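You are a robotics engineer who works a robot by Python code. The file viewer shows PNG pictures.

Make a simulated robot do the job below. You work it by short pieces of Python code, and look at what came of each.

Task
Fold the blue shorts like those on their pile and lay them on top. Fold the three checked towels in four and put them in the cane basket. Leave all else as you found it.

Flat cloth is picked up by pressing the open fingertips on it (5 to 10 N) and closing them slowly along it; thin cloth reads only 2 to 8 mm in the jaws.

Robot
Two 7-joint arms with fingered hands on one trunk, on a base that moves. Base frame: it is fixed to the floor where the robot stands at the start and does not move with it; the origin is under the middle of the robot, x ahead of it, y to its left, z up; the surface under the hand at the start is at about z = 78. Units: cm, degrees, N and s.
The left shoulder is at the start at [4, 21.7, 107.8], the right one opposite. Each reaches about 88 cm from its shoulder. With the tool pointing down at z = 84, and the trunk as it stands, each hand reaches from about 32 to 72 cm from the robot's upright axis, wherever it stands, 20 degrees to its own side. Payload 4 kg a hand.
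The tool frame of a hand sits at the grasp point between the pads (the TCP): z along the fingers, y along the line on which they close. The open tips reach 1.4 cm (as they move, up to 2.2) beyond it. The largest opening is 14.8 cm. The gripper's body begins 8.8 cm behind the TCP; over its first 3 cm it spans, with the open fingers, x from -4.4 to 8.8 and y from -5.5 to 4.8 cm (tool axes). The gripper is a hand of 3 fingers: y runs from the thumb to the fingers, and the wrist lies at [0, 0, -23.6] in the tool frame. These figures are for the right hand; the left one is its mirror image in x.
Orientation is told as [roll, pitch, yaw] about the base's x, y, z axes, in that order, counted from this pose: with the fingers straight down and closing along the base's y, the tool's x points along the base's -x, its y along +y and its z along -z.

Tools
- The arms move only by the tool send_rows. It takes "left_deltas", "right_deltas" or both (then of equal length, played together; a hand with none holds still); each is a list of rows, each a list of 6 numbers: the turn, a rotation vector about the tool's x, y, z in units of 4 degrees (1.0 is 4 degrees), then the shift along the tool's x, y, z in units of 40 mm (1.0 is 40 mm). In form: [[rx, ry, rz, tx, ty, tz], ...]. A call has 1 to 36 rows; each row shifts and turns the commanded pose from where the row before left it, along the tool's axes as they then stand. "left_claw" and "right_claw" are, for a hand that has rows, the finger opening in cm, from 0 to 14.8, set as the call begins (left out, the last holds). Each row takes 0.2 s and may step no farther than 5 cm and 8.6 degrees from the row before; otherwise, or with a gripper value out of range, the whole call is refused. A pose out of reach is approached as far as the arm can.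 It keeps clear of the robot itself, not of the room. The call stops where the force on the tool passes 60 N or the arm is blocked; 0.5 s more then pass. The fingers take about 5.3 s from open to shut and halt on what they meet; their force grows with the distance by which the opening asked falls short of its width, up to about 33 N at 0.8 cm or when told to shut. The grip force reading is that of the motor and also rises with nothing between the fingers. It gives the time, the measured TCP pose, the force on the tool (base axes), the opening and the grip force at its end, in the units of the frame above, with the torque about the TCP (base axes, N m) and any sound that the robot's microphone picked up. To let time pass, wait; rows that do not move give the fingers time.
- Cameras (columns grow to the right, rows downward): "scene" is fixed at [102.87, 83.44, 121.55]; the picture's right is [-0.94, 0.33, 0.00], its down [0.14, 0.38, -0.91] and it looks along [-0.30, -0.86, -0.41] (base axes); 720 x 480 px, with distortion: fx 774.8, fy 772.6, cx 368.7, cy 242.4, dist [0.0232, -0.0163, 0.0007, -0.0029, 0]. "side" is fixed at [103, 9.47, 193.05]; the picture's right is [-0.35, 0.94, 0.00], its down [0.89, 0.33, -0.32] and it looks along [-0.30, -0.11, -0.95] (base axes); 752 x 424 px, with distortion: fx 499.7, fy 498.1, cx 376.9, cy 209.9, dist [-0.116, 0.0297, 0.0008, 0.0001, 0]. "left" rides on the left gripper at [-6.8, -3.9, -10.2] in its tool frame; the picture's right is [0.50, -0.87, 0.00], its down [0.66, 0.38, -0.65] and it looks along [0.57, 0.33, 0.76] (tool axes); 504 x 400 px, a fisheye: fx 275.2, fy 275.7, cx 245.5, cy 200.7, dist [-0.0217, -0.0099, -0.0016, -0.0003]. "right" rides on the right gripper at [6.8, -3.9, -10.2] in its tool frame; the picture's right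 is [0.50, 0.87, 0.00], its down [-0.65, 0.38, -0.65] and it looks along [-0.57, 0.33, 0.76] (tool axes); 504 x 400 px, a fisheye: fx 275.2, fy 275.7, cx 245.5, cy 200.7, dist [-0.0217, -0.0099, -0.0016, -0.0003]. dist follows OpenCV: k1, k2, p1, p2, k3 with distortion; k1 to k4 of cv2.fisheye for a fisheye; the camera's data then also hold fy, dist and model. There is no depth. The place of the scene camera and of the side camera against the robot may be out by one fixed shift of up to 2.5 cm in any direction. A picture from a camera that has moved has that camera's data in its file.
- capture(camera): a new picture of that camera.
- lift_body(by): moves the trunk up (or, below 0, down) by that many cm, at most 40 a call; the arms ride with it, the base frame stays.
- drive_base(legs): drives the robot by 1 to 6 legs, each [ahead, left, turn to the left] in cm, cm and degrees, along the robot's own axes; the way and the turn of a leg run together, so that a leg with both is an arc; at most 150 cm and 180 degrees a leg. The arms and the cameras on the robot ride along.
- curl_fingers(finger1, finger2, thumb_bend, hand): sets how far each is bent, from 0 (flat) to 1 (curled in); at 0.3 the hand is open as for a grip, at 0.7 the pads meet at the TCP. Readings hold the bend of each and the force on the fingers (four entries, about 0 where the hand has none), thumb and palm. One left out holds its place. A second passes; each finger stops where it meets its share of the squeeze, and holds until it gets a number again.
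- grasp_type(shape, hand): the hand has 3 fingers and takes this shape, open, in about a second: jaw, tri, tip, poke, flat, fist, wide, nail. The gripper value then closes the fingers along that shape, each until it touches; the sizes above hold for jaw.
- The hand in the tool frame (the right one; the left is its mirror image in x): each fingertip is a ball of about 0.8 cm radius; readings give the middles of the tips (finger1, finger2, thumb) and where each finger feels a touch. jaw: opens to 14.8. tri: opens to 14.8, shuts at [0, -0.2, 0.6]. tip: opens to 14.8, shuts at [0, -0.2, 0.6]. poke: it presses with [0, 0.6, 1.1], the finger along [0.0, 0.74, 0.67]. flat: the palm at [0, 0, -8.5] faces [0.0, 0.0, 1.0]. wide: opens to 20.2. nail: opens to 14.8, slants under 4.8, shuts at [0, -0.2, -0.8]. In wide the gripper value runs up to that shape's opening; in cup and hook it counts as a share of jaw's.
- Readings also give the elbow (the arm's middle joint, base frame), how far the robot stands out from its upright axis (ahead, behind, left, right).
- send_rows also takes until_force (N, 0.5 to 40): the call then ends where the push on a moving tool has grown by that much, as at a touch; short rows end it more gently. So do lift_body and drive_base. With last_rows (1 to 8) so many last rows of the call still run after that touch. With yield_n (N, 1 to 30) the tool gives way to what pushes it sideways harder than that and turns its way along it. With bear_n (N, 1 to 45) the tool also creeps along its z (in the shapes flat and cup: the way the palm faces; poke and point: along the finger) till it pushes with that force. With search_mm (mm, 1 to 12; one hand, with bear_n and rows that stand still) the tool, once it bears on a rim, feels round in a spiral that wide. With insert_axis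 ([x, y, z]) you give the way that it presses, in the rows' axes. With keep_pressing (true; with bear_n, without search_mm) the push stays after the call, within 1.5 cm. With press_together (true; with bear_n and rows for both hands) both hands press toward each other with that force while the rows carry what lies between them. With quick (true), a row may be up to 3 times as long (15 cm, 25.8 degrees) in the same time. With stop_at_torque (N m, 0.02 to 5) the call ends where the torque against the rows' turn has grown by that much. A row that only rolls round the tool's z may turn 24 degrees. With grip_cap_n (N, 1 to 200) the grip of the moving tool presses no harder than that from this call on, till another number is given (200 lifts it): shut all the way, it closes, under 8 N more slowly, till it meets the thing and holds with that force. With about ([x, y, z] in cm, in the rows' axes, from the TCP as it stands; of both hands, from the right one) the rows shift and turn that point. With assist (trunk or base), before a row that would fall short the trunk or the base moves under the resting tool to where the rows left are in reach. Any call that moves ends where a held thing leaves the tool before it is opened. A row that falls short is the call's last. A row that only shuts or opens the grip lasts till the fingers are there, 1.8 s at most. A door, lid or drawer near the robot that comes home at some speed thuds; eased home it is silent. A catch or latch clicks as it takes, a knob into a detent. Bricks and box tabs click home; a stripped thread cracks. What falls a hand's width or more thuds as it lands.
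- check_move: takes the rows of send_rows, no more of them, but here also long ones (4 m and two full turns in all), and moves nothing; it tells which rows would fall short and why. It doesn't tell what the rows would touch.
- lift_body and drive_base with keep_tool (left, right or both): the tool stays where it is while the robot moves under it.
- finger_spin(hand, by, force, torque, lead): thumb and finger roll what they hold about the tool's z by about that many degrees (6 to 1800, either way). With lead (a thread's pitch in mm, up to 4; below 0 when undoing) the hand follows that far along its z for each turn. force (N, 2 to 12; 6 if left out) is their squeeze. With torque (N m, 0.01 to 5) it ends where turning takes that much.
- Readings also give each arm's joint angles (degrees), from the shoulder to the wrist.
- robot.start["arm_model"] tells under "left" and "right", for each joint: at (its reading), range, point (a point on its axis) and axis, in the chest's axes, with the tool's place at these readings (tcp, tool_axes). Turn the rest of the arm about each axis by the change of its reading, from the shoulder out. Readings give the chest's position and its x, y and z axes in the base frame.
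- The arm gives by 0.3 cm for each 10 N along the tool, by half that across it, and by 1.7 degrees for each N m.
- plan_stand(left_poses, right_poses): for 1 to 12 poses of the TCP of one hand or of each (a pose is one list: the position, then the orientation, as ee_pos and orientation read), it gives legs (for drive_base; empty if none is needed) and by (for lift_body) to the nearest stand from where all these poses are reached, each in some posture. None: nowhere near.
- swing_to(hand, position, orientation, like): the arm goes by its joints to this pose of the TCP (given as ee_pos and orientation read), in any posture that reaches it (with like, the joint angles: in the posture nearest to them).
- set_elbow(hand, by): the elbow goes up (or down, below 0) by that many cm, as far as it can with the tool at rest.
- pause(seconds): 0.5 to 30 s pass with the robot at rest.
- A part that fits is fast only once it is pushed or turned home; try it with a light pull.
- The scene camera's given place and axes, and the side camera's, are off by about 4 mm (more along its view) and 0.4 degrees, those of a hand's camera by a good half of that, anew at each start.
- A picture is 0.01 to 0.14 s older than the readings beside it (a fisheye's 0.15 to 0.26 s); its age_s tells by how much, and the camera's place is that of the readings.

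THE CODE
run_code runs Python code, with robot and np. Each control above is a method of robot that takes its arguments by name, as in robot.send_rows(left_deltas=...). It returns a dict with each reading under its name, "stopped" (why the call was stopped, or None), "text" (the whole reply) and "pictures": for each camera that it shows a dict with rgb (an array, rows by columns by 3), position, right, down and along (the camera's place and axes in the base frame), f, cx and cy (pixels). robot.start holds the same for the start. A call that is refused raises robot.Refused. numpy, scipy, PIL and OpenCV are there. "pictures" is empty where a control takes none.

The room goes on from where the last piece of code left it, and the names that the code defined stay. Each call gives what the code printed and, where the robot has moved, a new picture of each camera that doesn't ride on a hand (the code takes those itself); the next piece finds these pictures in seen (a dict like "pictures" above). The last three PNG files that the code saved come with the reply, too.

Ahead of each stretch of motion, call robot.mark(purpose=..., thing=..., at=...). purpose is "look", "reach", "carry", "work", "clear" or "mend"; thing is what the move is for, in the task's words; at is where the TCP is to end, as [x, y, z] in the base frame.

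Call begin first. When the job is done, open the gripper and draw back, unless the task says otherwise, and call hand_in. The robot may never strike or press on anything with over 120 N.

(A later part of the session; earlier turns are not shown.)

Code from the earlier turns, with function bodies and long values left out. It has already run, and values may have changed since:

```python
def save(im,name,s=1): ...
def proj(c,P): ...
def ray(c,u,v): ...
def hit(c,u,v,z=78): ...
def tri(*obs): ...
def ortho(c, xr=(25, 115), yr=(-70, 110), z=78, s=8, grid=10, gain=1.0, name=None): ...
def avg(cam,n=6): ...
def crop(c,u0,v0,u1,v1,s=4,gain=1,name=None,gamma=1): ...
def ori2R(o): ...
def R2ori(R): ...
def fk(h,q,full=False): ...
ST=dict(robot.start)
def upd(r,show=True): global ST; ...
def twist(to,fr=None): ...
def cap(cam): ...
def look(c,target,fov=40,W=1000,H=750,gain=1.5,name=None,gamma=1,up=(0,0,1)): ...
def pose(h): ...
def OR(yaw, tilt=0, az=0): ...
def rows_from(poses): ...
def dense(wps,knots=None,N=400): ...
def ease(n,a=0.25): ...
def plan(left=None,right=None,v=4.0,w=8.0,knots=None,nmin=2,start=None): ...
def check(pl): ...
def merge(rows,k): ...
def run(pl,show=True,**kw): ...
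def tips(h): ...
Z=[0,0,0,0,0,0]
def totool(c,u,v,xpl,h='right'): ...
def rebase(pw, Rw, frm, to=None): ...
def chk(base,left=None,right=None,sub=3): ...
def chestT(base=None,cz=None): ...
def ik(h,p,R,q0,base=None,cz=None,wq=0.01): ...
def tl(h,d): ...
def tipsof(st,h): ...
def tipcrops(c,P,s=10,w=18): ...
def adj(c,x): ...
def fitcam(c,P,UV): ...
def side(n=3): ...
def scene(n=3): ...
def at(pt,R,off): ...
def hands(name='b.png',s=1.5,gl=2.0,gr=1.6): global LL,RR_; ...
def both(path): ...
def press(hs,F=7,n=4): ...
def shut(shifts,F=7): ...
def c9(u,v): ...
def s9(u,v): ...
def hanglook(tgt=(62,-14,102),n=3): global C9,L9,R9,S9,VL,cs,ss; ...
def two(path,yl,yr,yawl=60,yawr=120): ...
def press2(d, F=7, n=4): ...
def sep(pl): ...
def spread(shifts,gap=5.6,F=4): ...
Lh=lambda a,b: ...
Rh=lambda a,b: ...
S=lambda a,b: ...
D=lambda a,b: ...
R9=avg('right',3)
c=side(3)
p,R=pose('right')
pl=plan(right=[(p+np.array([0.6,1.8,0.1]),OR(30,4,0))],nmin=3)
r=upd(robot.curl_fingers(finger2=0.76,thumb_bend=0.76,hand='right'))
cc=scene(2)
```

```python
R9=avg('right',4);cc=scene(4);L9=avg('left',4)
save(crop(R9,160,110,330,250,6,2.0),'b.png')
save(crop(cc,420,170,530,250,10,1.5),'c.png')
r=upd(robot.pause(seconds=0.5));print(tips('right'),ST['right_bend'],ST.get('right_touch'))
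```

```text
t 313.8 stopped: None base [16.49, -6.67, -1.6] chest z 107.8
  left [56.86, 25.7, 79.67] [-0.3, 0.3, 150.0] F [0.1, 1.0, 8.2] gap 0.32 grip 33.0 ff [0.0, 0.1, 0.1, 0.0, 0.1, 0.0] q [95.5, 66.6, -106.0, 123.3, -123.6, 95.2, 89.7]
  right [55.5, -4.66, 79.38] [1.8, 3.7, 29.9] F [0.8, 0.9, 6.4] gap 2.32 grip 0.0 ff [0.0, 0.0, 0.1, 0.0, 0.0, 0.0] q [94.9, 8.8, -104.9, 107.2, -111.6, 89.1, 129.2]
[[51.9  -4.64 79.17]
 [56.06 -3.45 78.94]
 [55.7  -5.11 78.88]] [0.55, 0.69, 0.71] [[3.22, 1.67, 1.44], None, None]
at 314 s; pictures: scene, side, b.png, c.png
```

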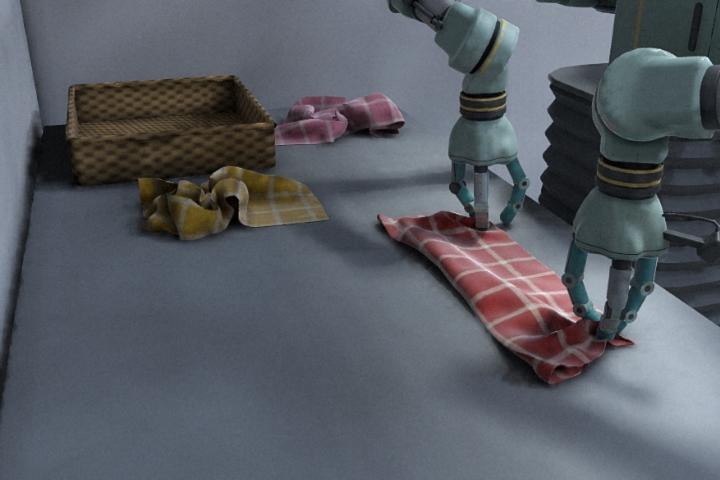

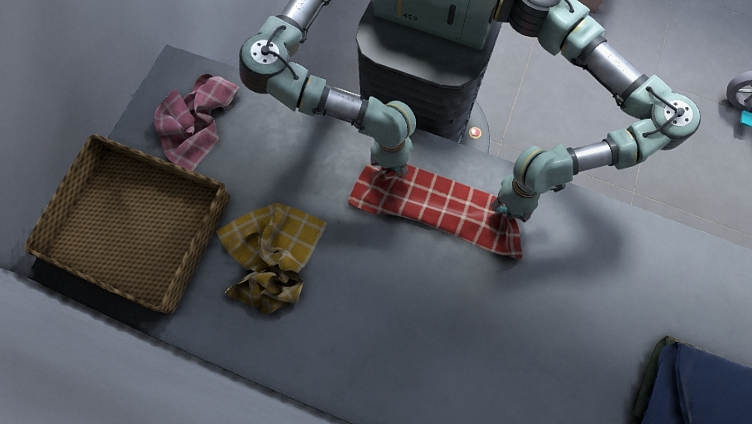

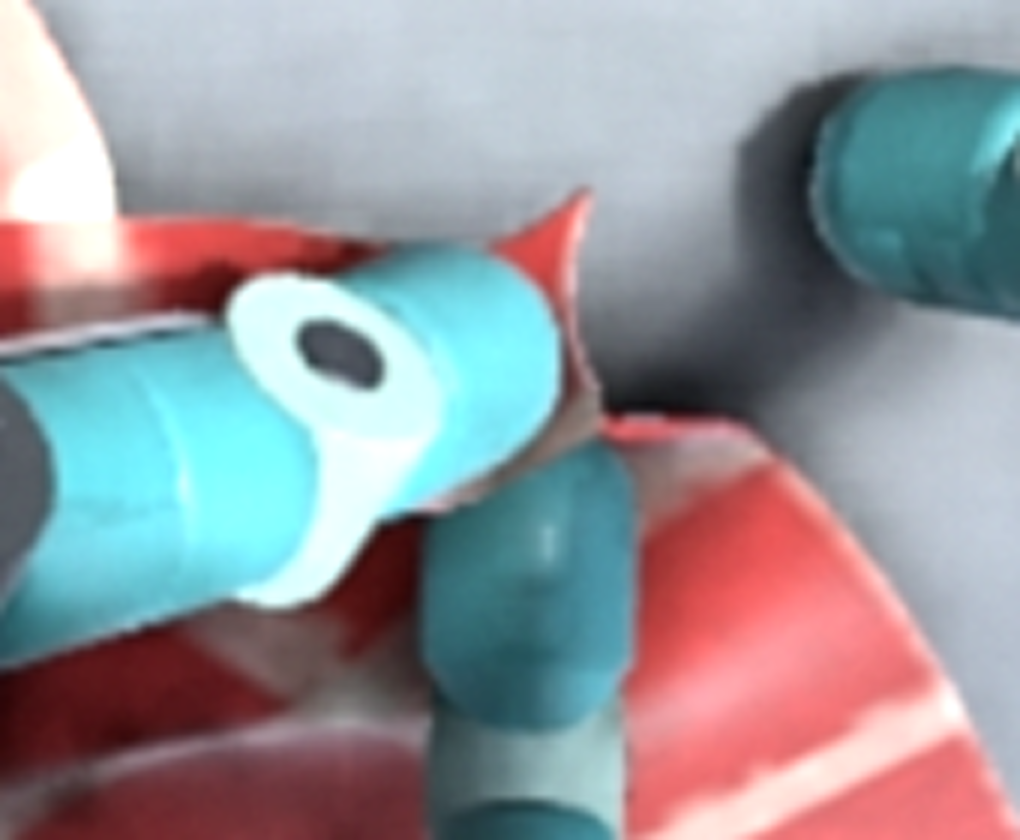

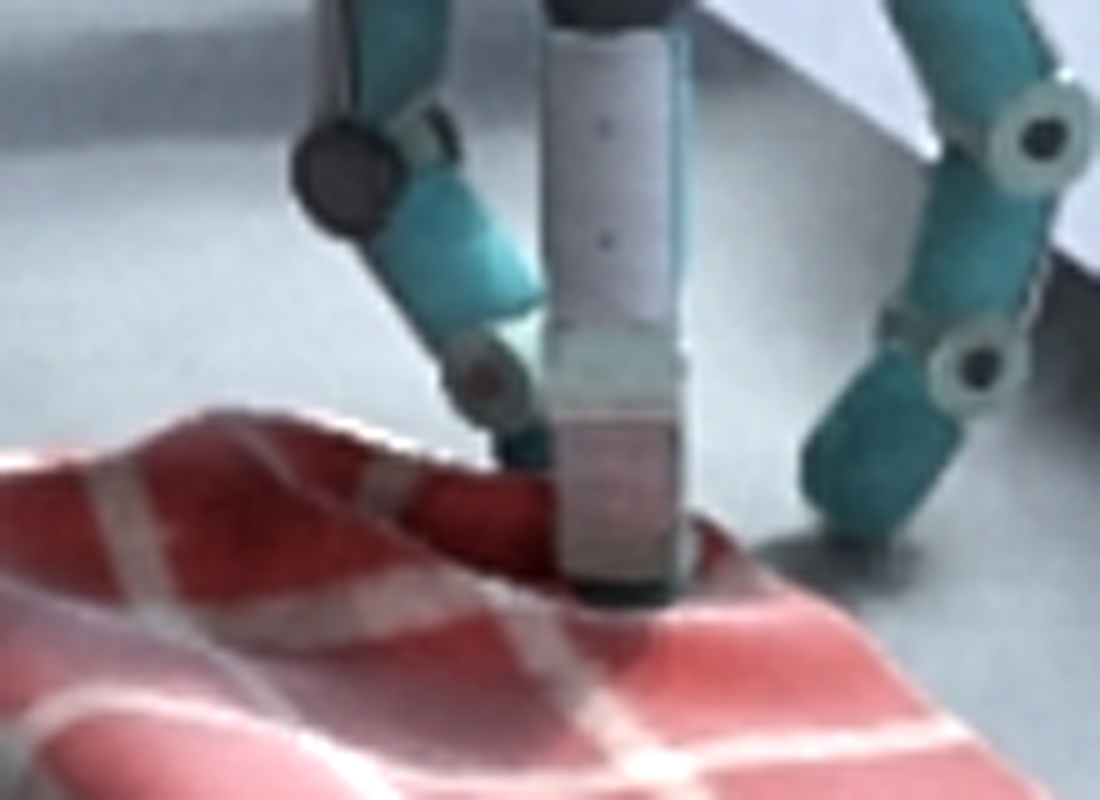

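```python
robot.mark(purpose='mend',thing='upper layer of the red checked towel',at=[70,25.7,94])
YL,YR=25.6,-4.8
pl=plan(left=[((57.3,YL,82.5),OR(150)),((60,YL,86),OR(150))],right=[((56.2,YR,82.5),OR(30)),((59.2,YR,86),OR(30))],v=1.6)
run(pl);hands()
cc=scene(2);save(crop(cc,330,130,720,420,3,1.3),'c.png');print(ST['right_bend'],ST['right_fingertips'])
```

```text
t 315.7 stopped: None base [16.49, -6.67, -1.6] chest z 107.8
  left [59.94, 25.62, 85.69] [-0.1, -0.3, 150.1] F [-0.1, 0.6, -0.7] gap 0.32 grip 33.4 ff [0.0, 0.0, 0.0, 0.0, 0.0, 0.0] q [102.7, 63.4, -103.3, 117.0, -118.6, 104.0, 81.6]
  right [59.15, -4.88, 85.74] [0.1, 0.1, 30.3] F [-1.2, 0.6, -0.3] gap 2.32 grip 0.0 ff [0.0, 0.1, 0.0, 0.1, 0.0, 0.0] q [102.3, 9.9, -102.0, 104.3, -108.2, 92.7, 122.8]
[0.55, 0.69, 0.71] [[3.09, 1.8, 0.47], [-0.88, 0.85, 0.4], [0.02, -0.5, 0.49]]
at 316 s; pictures: scene, side, b.png, c.png
```

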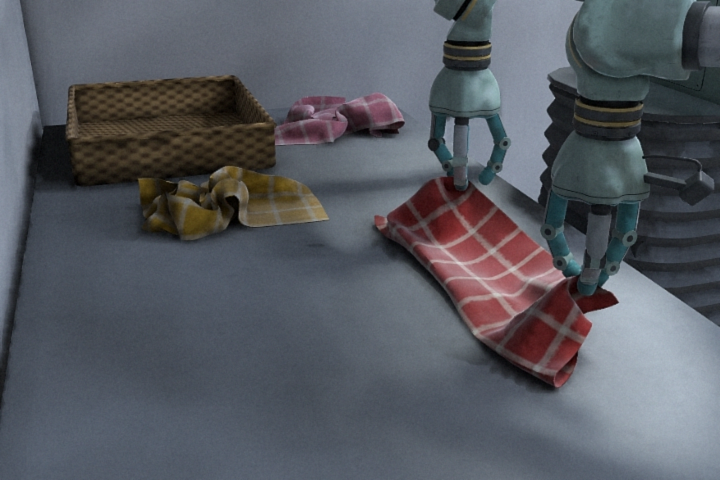

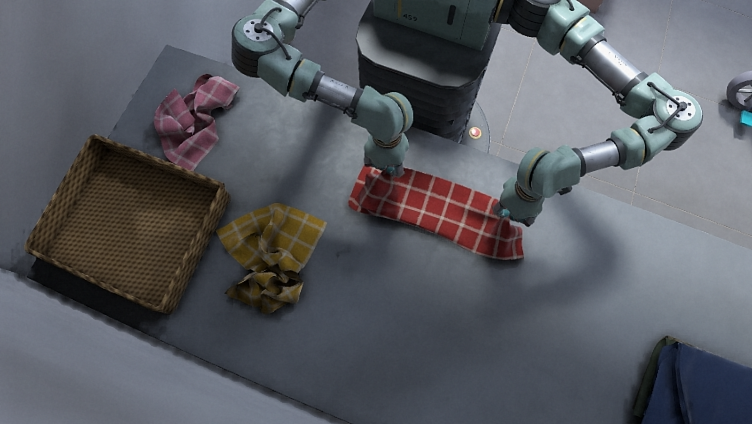

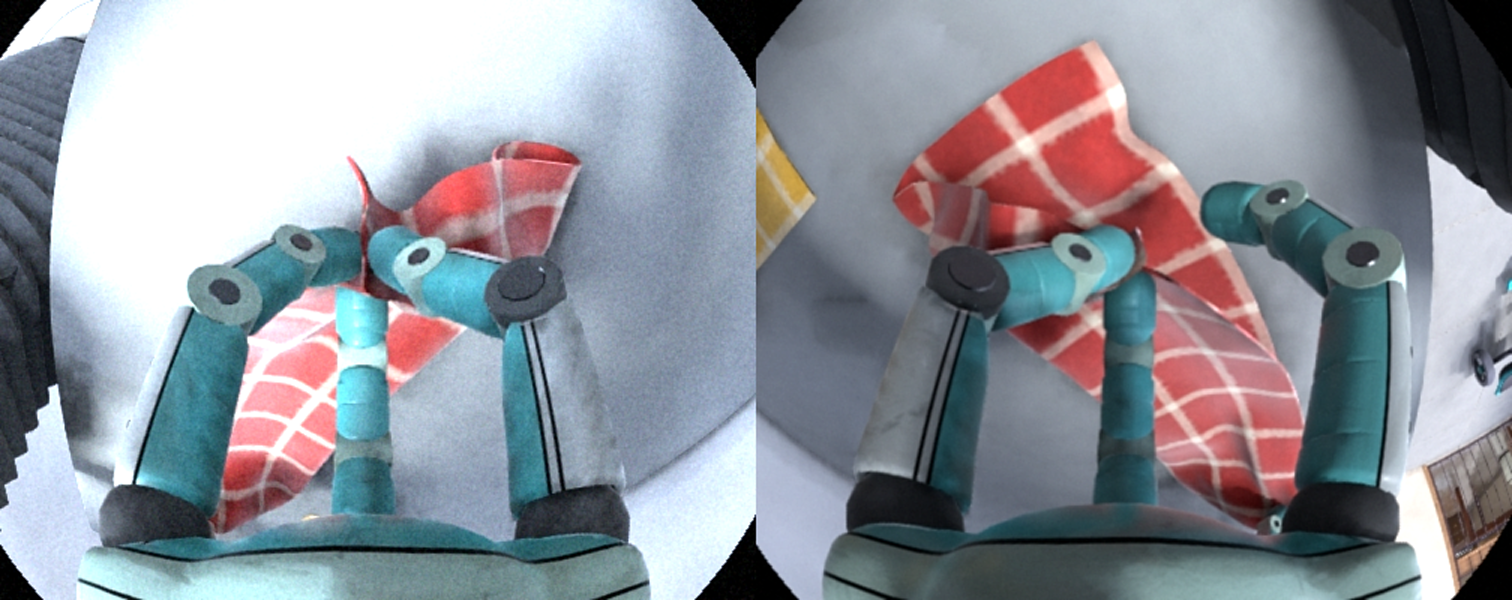

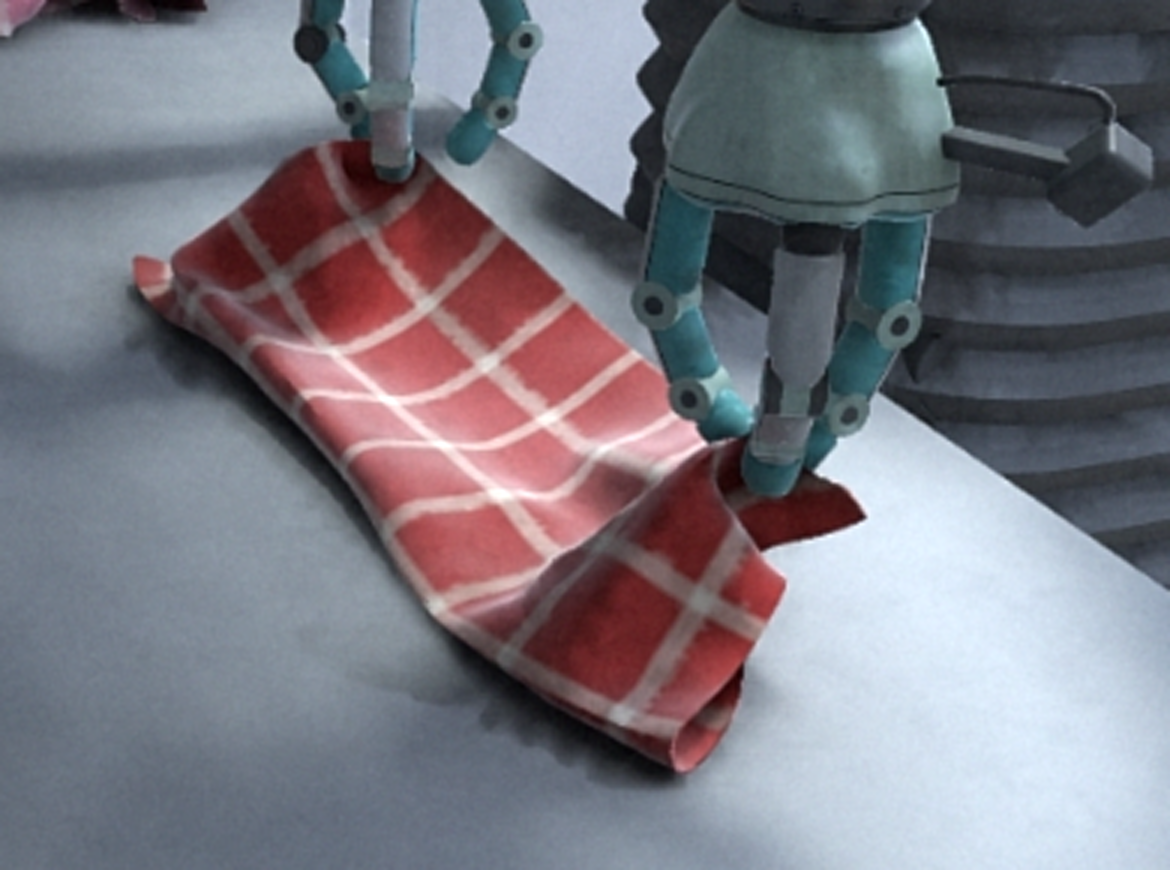

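```python
pl=plan(left=[((66,YL,91),OR(146)),((75,YL,93),OR(140))],right=[((65.5,YR,91),OR(34)),((74.5,YR,93),OR(40))],v=2.0)
r=check(pl)
if 'every row' in r['text']:
    run(pl);hands()
    cc=scene(2);c=side(2)
    ortho(c,(48,85),(-20,40),78.3,18,5,1.3,'a.png')
    save(crop(cc,250,60,720,420,2.6,1.5),'c.png')
```

```text
12 rows: every row is in reach
left fingertips at the last pose, as now bent (base frame): [[74.2, 25.7, 92.2], [75.2, 24.8, 92.5], [75.7, 26.4, 92.3]]
right fingertips at the last pose, as now bent (base frame): [[71.0, -5.4, 92.5], [74.7, -3.6, 92.6], [74.8, -5.2, 92.6]]
t 318.7 stopped: None base [16.49, -6.67, -1.6] chest z 107.8
  left [75.02, 25.56, 92.9] [0.1, 0.3, 139.8] F [0.1, 0.1, -0.7] gap 0.32 grip 33.5 ff [0.0, 0.0, 0.0, 0.0, 0.1, 0.0] q [107.8, 43.8, -104.9, 76.1, -112.7, 110.0, 46.3]
  right [74.56, -4.79, 93.01] [-0.1, -0.1, 39.8] F [-0.6, 0.5, 0.2] gap 2.32 grip 0.1 ff [0.1, 0.0, 0.0, 0.0, 0.0, 0.1] q [107.5, -0.1, -106.6, 59.5, -98.7, 102.5, 72.9]
at 319 s; pictures: scene, side, b.png, a.png, c.png
```

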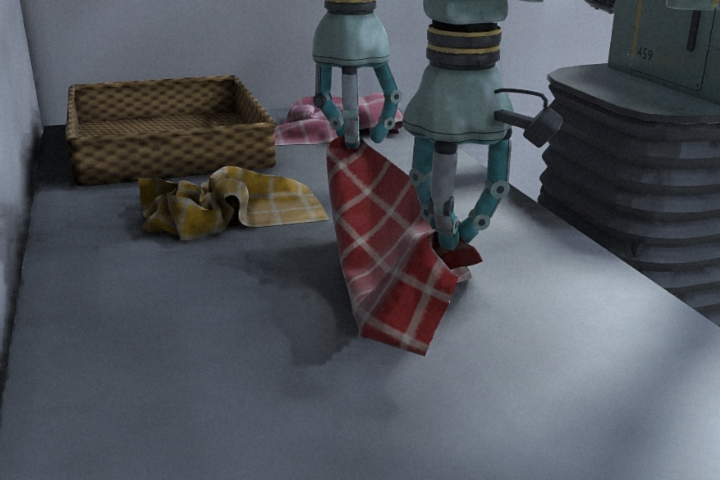

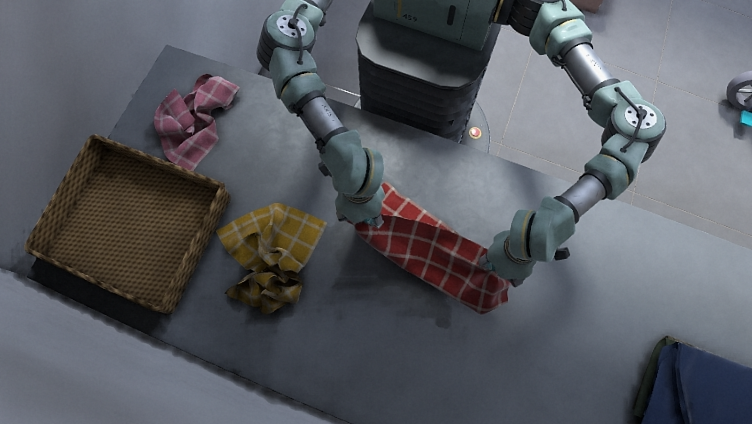

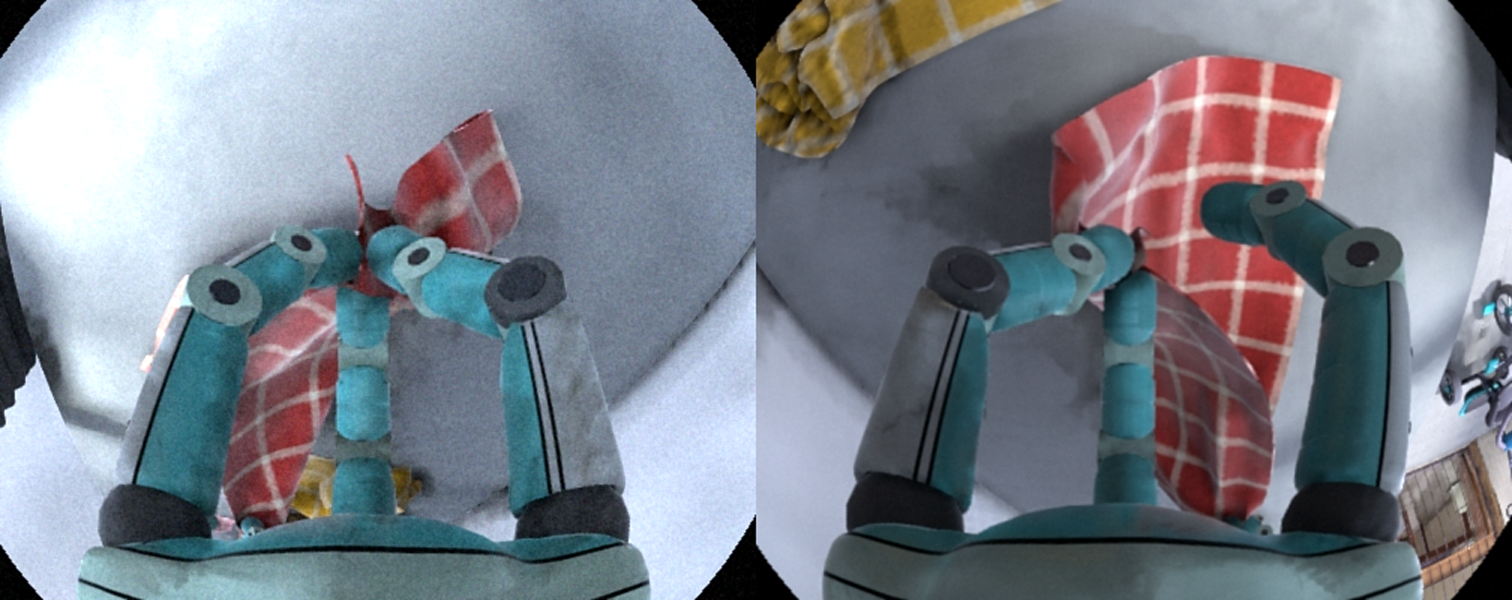

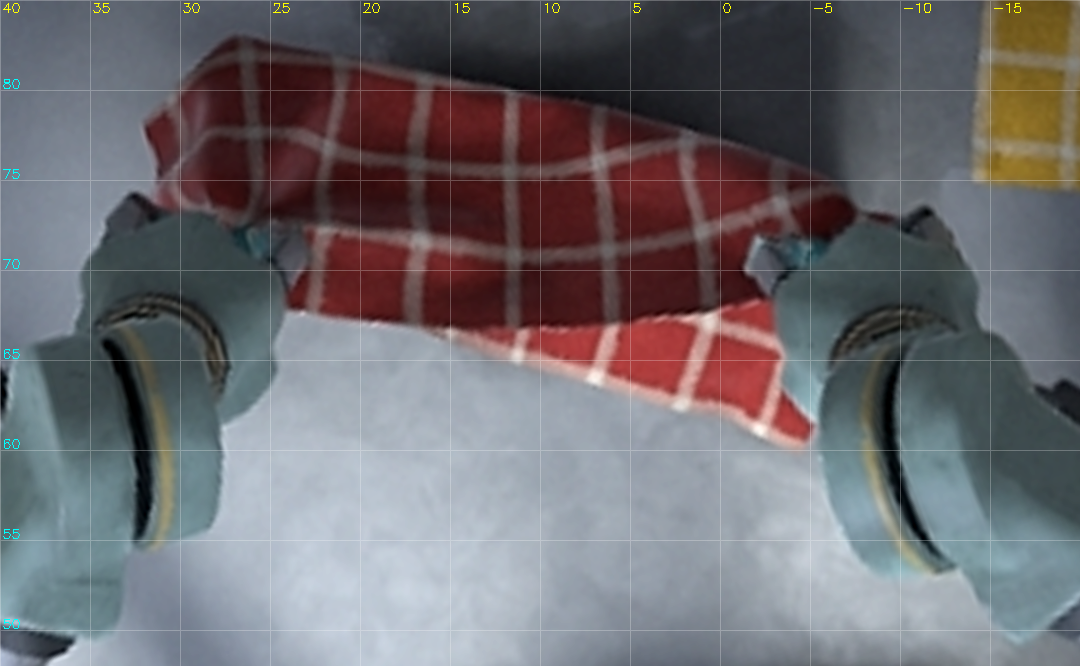

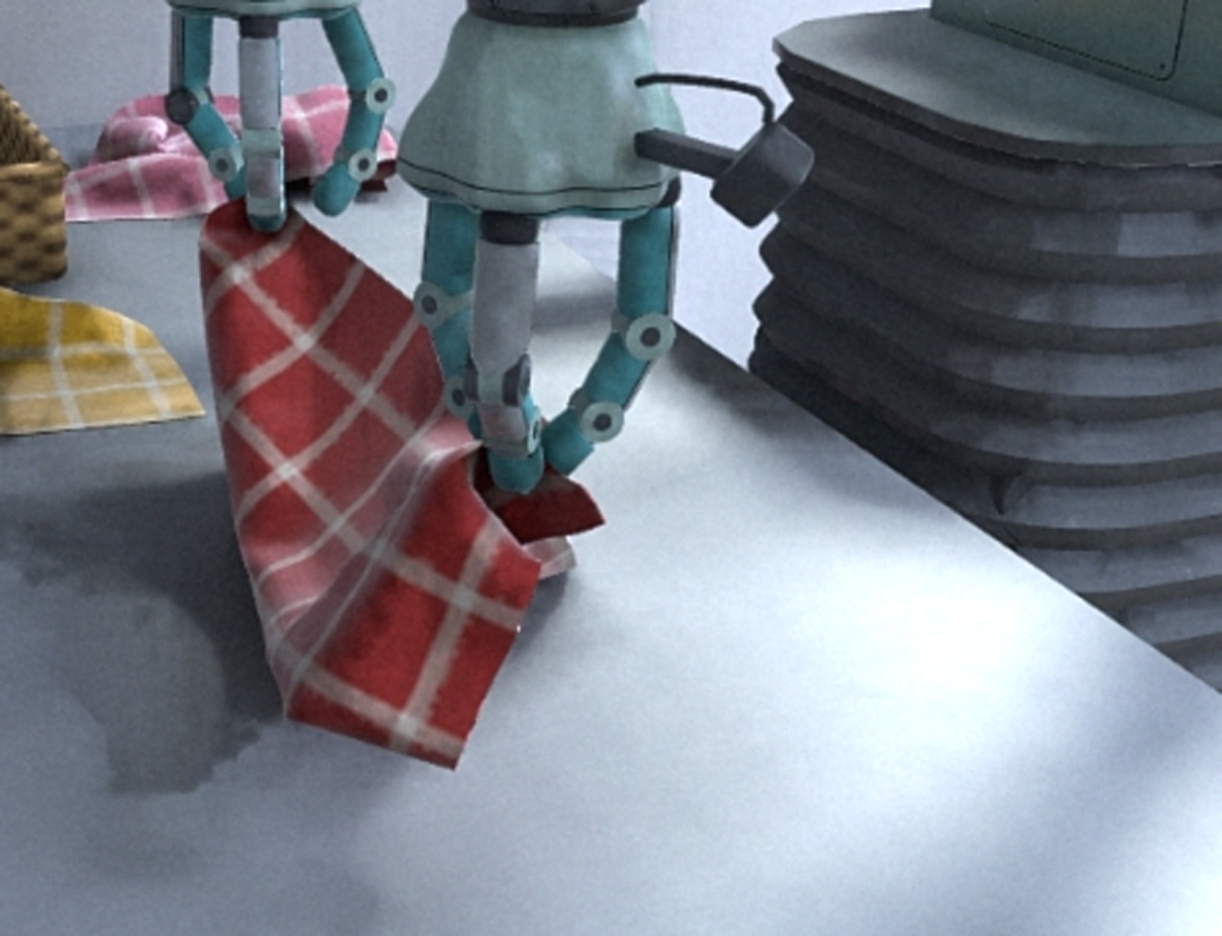

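```python
R9=avg('right',6);L9=avg('left',6);cc=scene(4)
V=look(R9,(73,20,85),55,W=1100,H=900,gain=2.0,name='a.png')
save(crop(L9,80,50,380,360,3.6,1.8),'b.png')
save(crop(cc,340,210,500,370,6,2.0),'c.png')
```

```text
at 319 s; pictures: a.png, b.png, c.png
```

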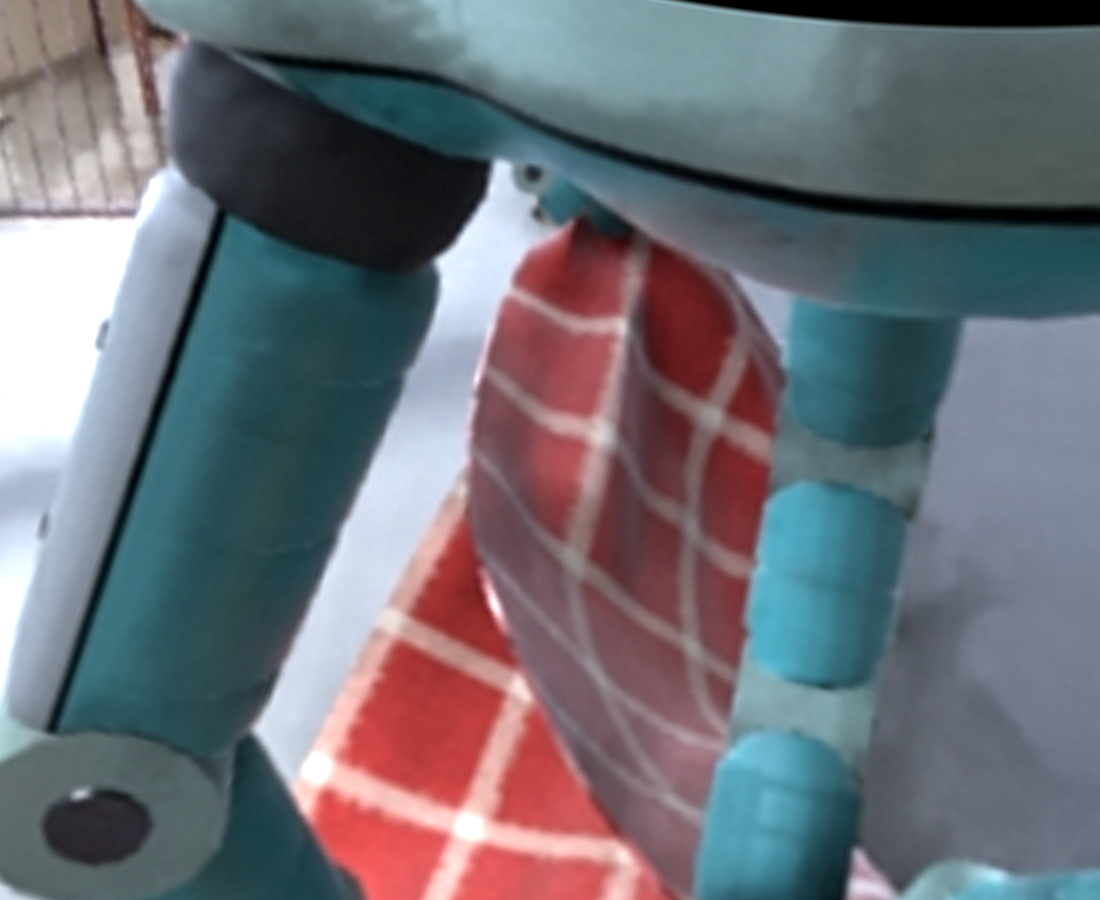

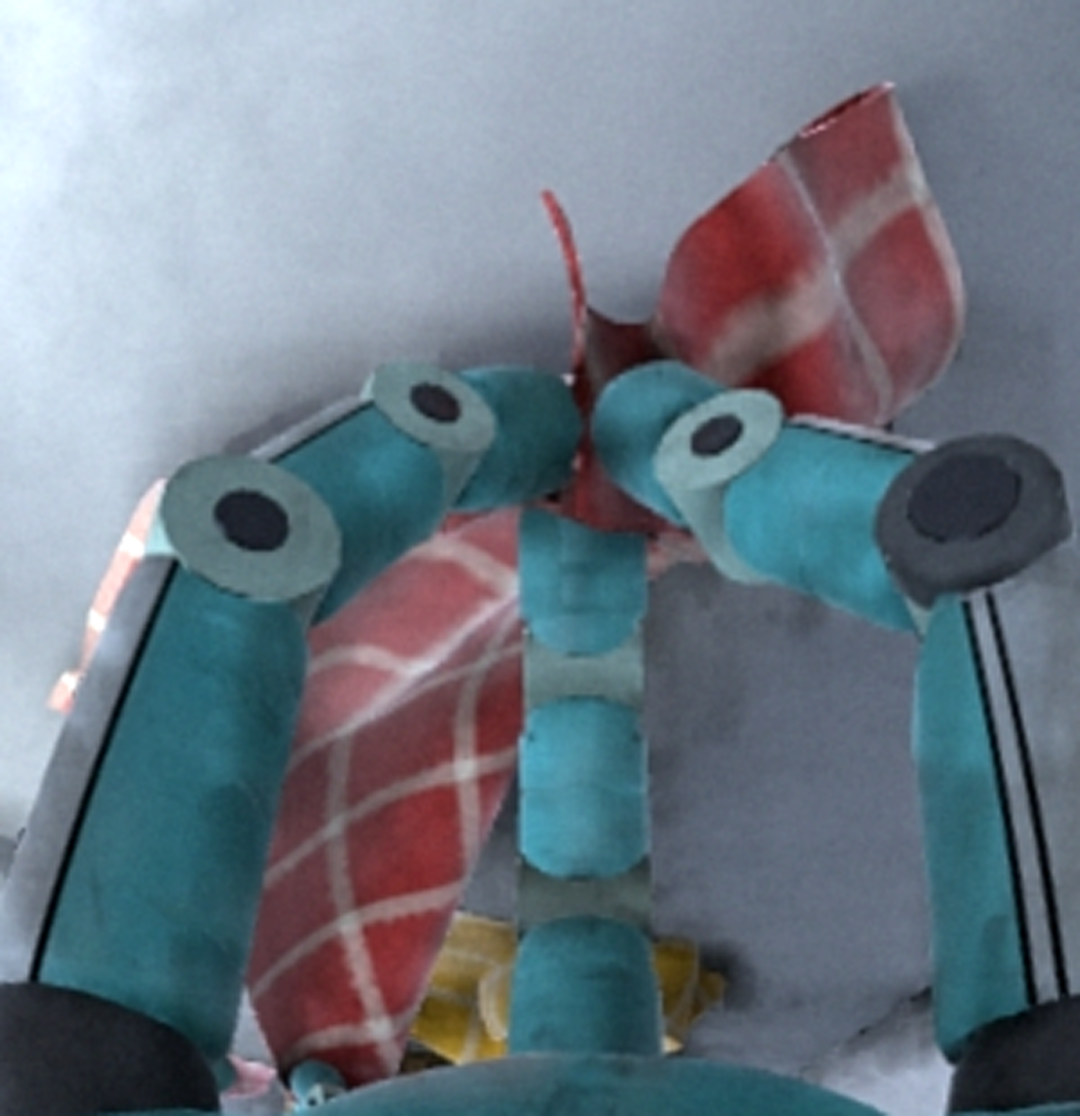

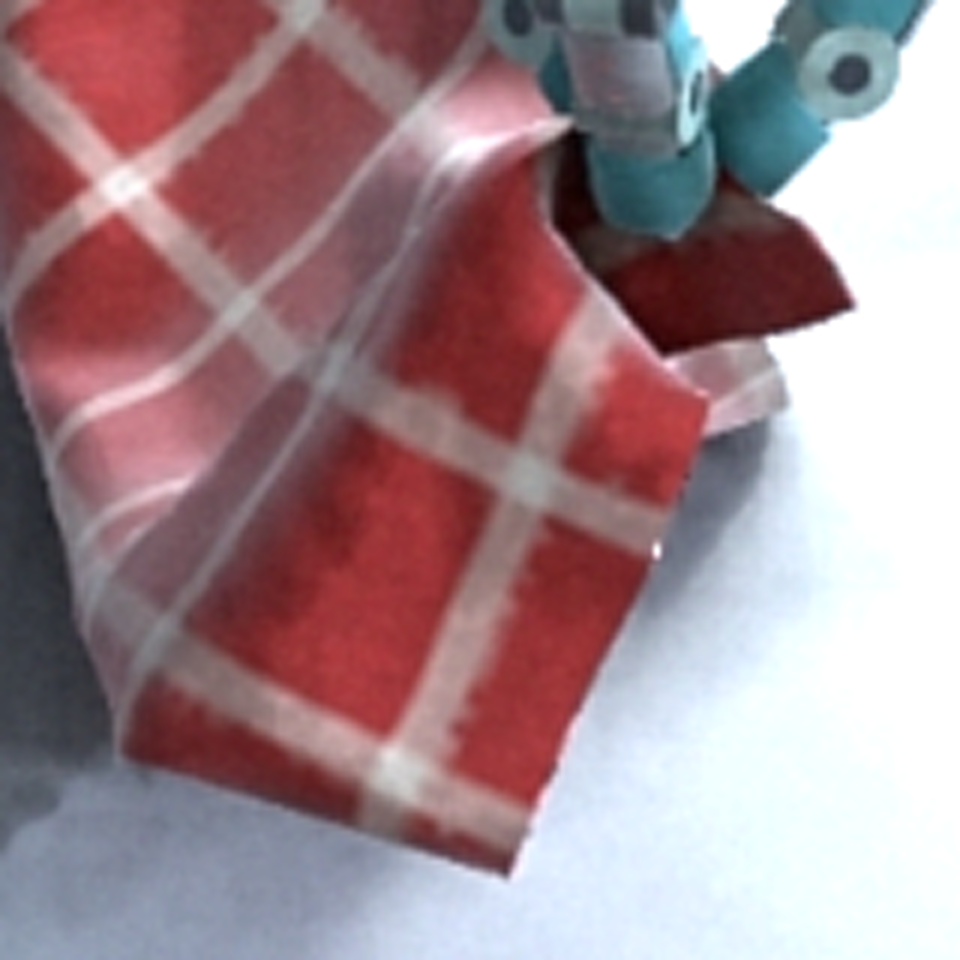

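```python
r=upd(robot.curl_fingers(finger1=0.55,hand='left'));print(ST['left_bend'],ST['left_fingertips'])
hands()
cc=scene(2);c=side(2)
ortho(c,(48,85),(-20,40),78.3,18,5,1.3,'a.png')
save(crop(cc,250,60,720,420,2.6,1.5),'c.png')
```

```text
t 320.1 stopped: None base [16.49, -6.67, -1.6] chest z 107.8
  left [75.02, 25.39, 92.94] [0.3, -0.2, 139.9] F [0.8, -5.5, -1.1] gap 2.0 grip 0.0 ff [0.0, 0.1, 0.0, 0.0, 0.1, 0.0] q [107.9, 43.4, -105.1, 75.6, -112.6, 110.5, 46.1]
  right [74.49, -4.58, 93.06] [0.1, -0.2, 39.8] F [-0.4, 5.9, 0.7] gap 2.23 grip 0.1 ff [0.0, 0.0, 0.0, 0.0, 0.0, 0.1] q [107.5, -0.2, -106.5, 59.5, -98.6, 102.5, 73.0]
[0.55, 0.92, 0.88] [[-3.06, 1.78, 0.63], [-2.82, -0.78, -2.62], [-0.02, 1.59, -1.01]]
at 321 s; pictures: scene, side, b.png, a.png, c.png
```

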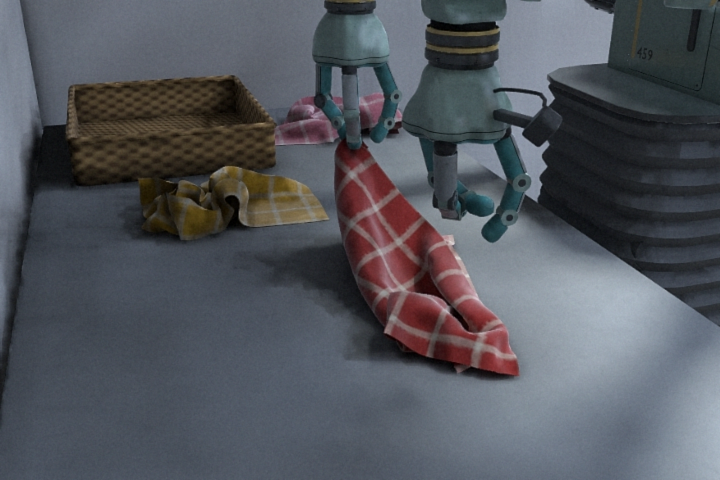

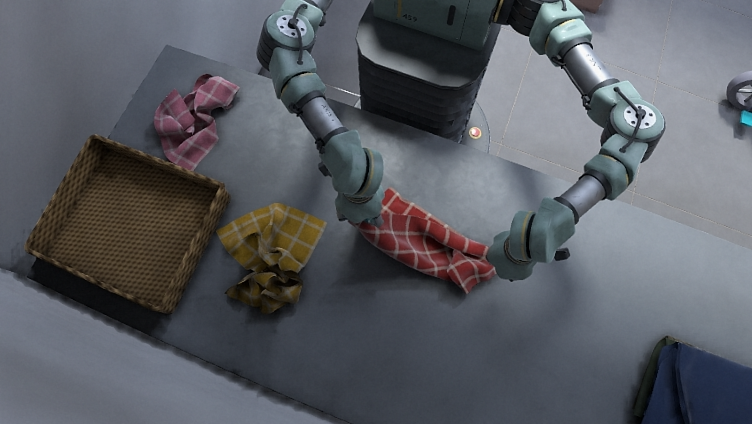

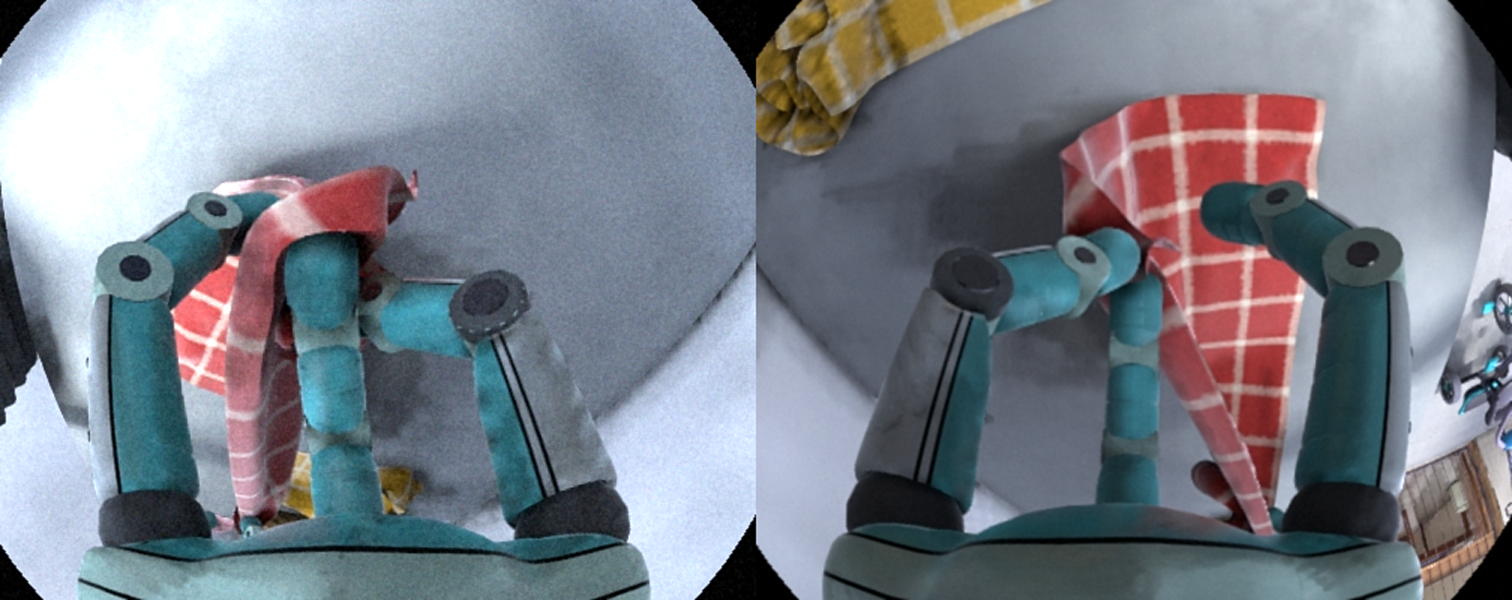

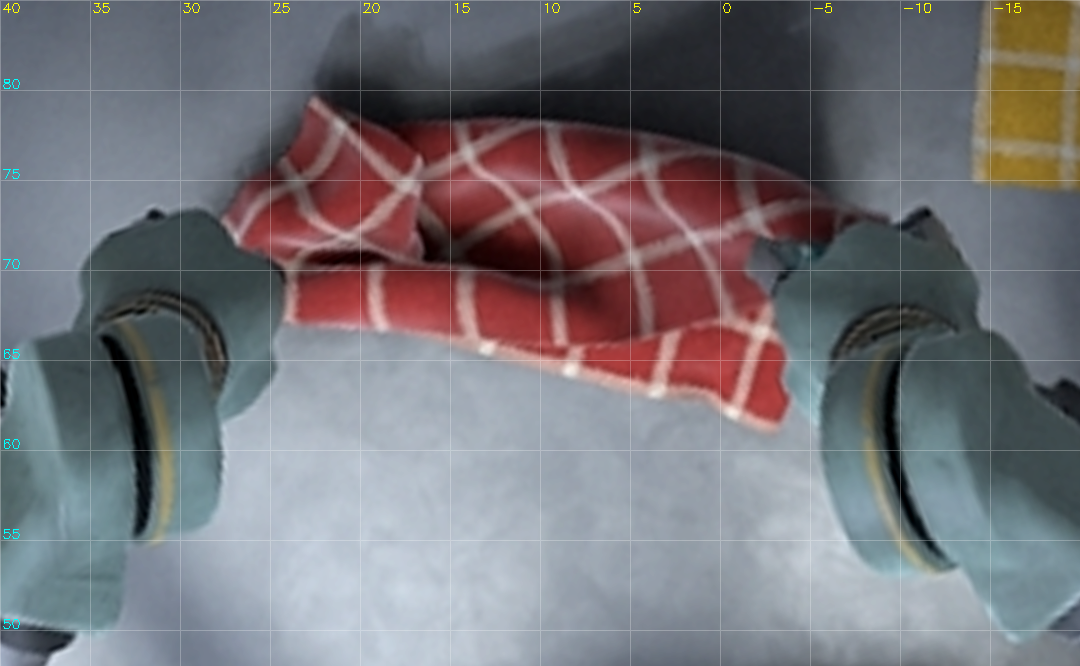

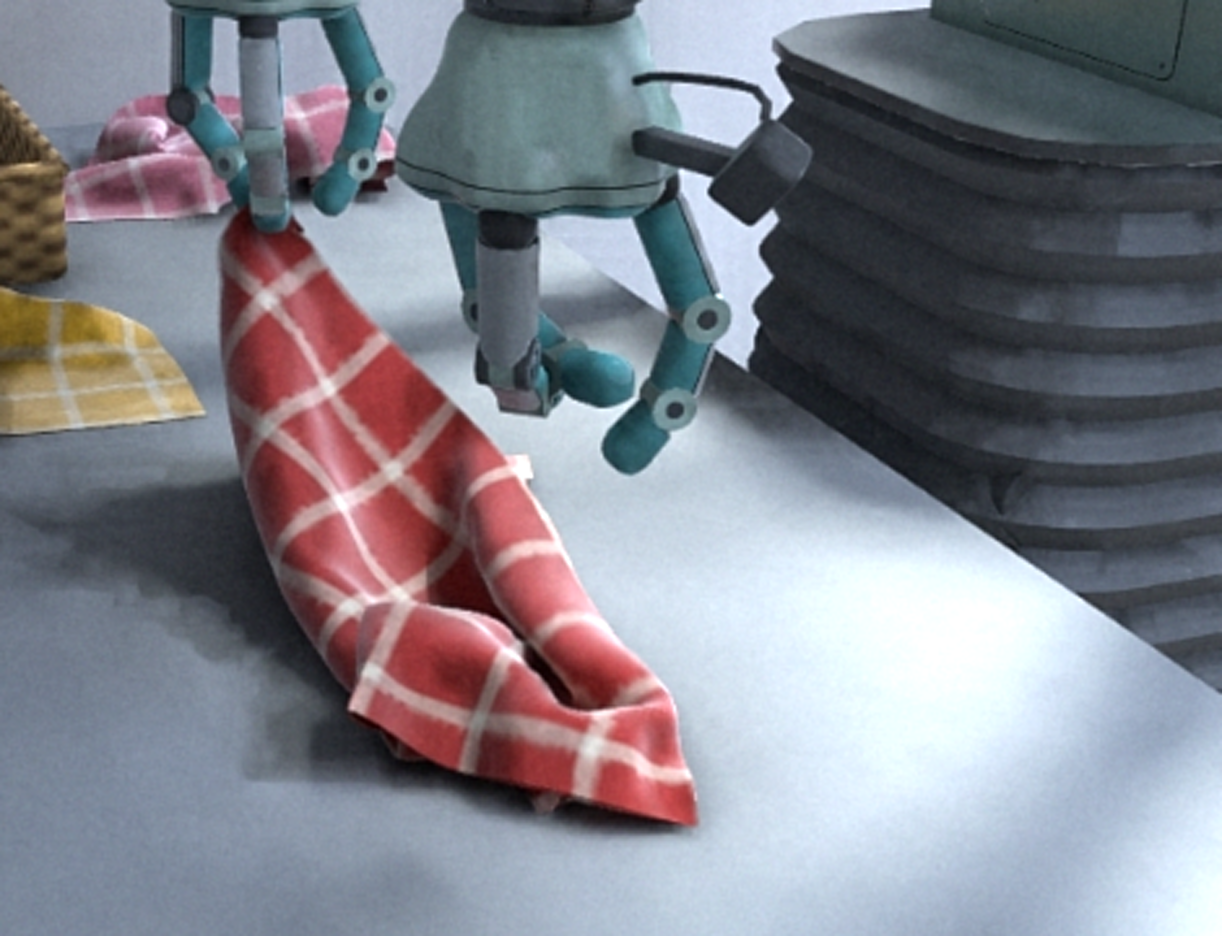

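```python
robot.mark(purpose='mend',thing='fallen corner of the red checked towel',at=[70,27,88])
upd(robot.send_rows(left_deltas=[tl('left',(-0.6,0.5,-0.6))]*6+[Z]*2,left_claw=5.6));print(ST['left_bend'],ST['left_fingertips'],ST['left_shape'],ST['right_bend'],ST['right_fingertips'])
hands()
cc=scene(4);L9=avg('left',4)
ortho(L9,(58,84),(10,38),78.6,34,2,1.6,'a.png')
save(crop(cc,360,230,560,400,6,1.5),'c.png')
```

```text
t 323.0 stopped: None base [16.49, -6.67, -1.6] chest z 107.8
  left [71.43, 28.58, 89.31] [0.3, -0.1, 139.7] F [0.3, 0.4, 0.5] gap 5.69 grip 0.0 ff [0.0, 0.0, 0.0, 0.1, 0.1, 0.1] q [105.4, 51.9, -104.9, 85.9, -114.3, 106.7, 49.9]
  right [74.55, -4.78, 93.01] [0.0, 0.0, 39.8] F [-0.5, 0.3, 0.0] gap 2.23 grip 0.0 ff [0.0, 0.0, 0.0, 0.0, 0.0, 0.0] q [107.5, -0.1, -106.6, 59.4, -98.7, 102.6, 72.7]
[0.55, 0.55, 0.54] [[-3.06, 1.78, 0.63], [3.07, 1.78, 0.6], [0.02, -3.68, 0.67]] jaw [0.55, 0.69, 0.72] [[3.09, 1.8, 0.47], [-0.75, 1.0, 0.45], [0.01, -0.29, 0.31]]
at 324 s; pictures: scene, side, b.png, a.png, c.png
```

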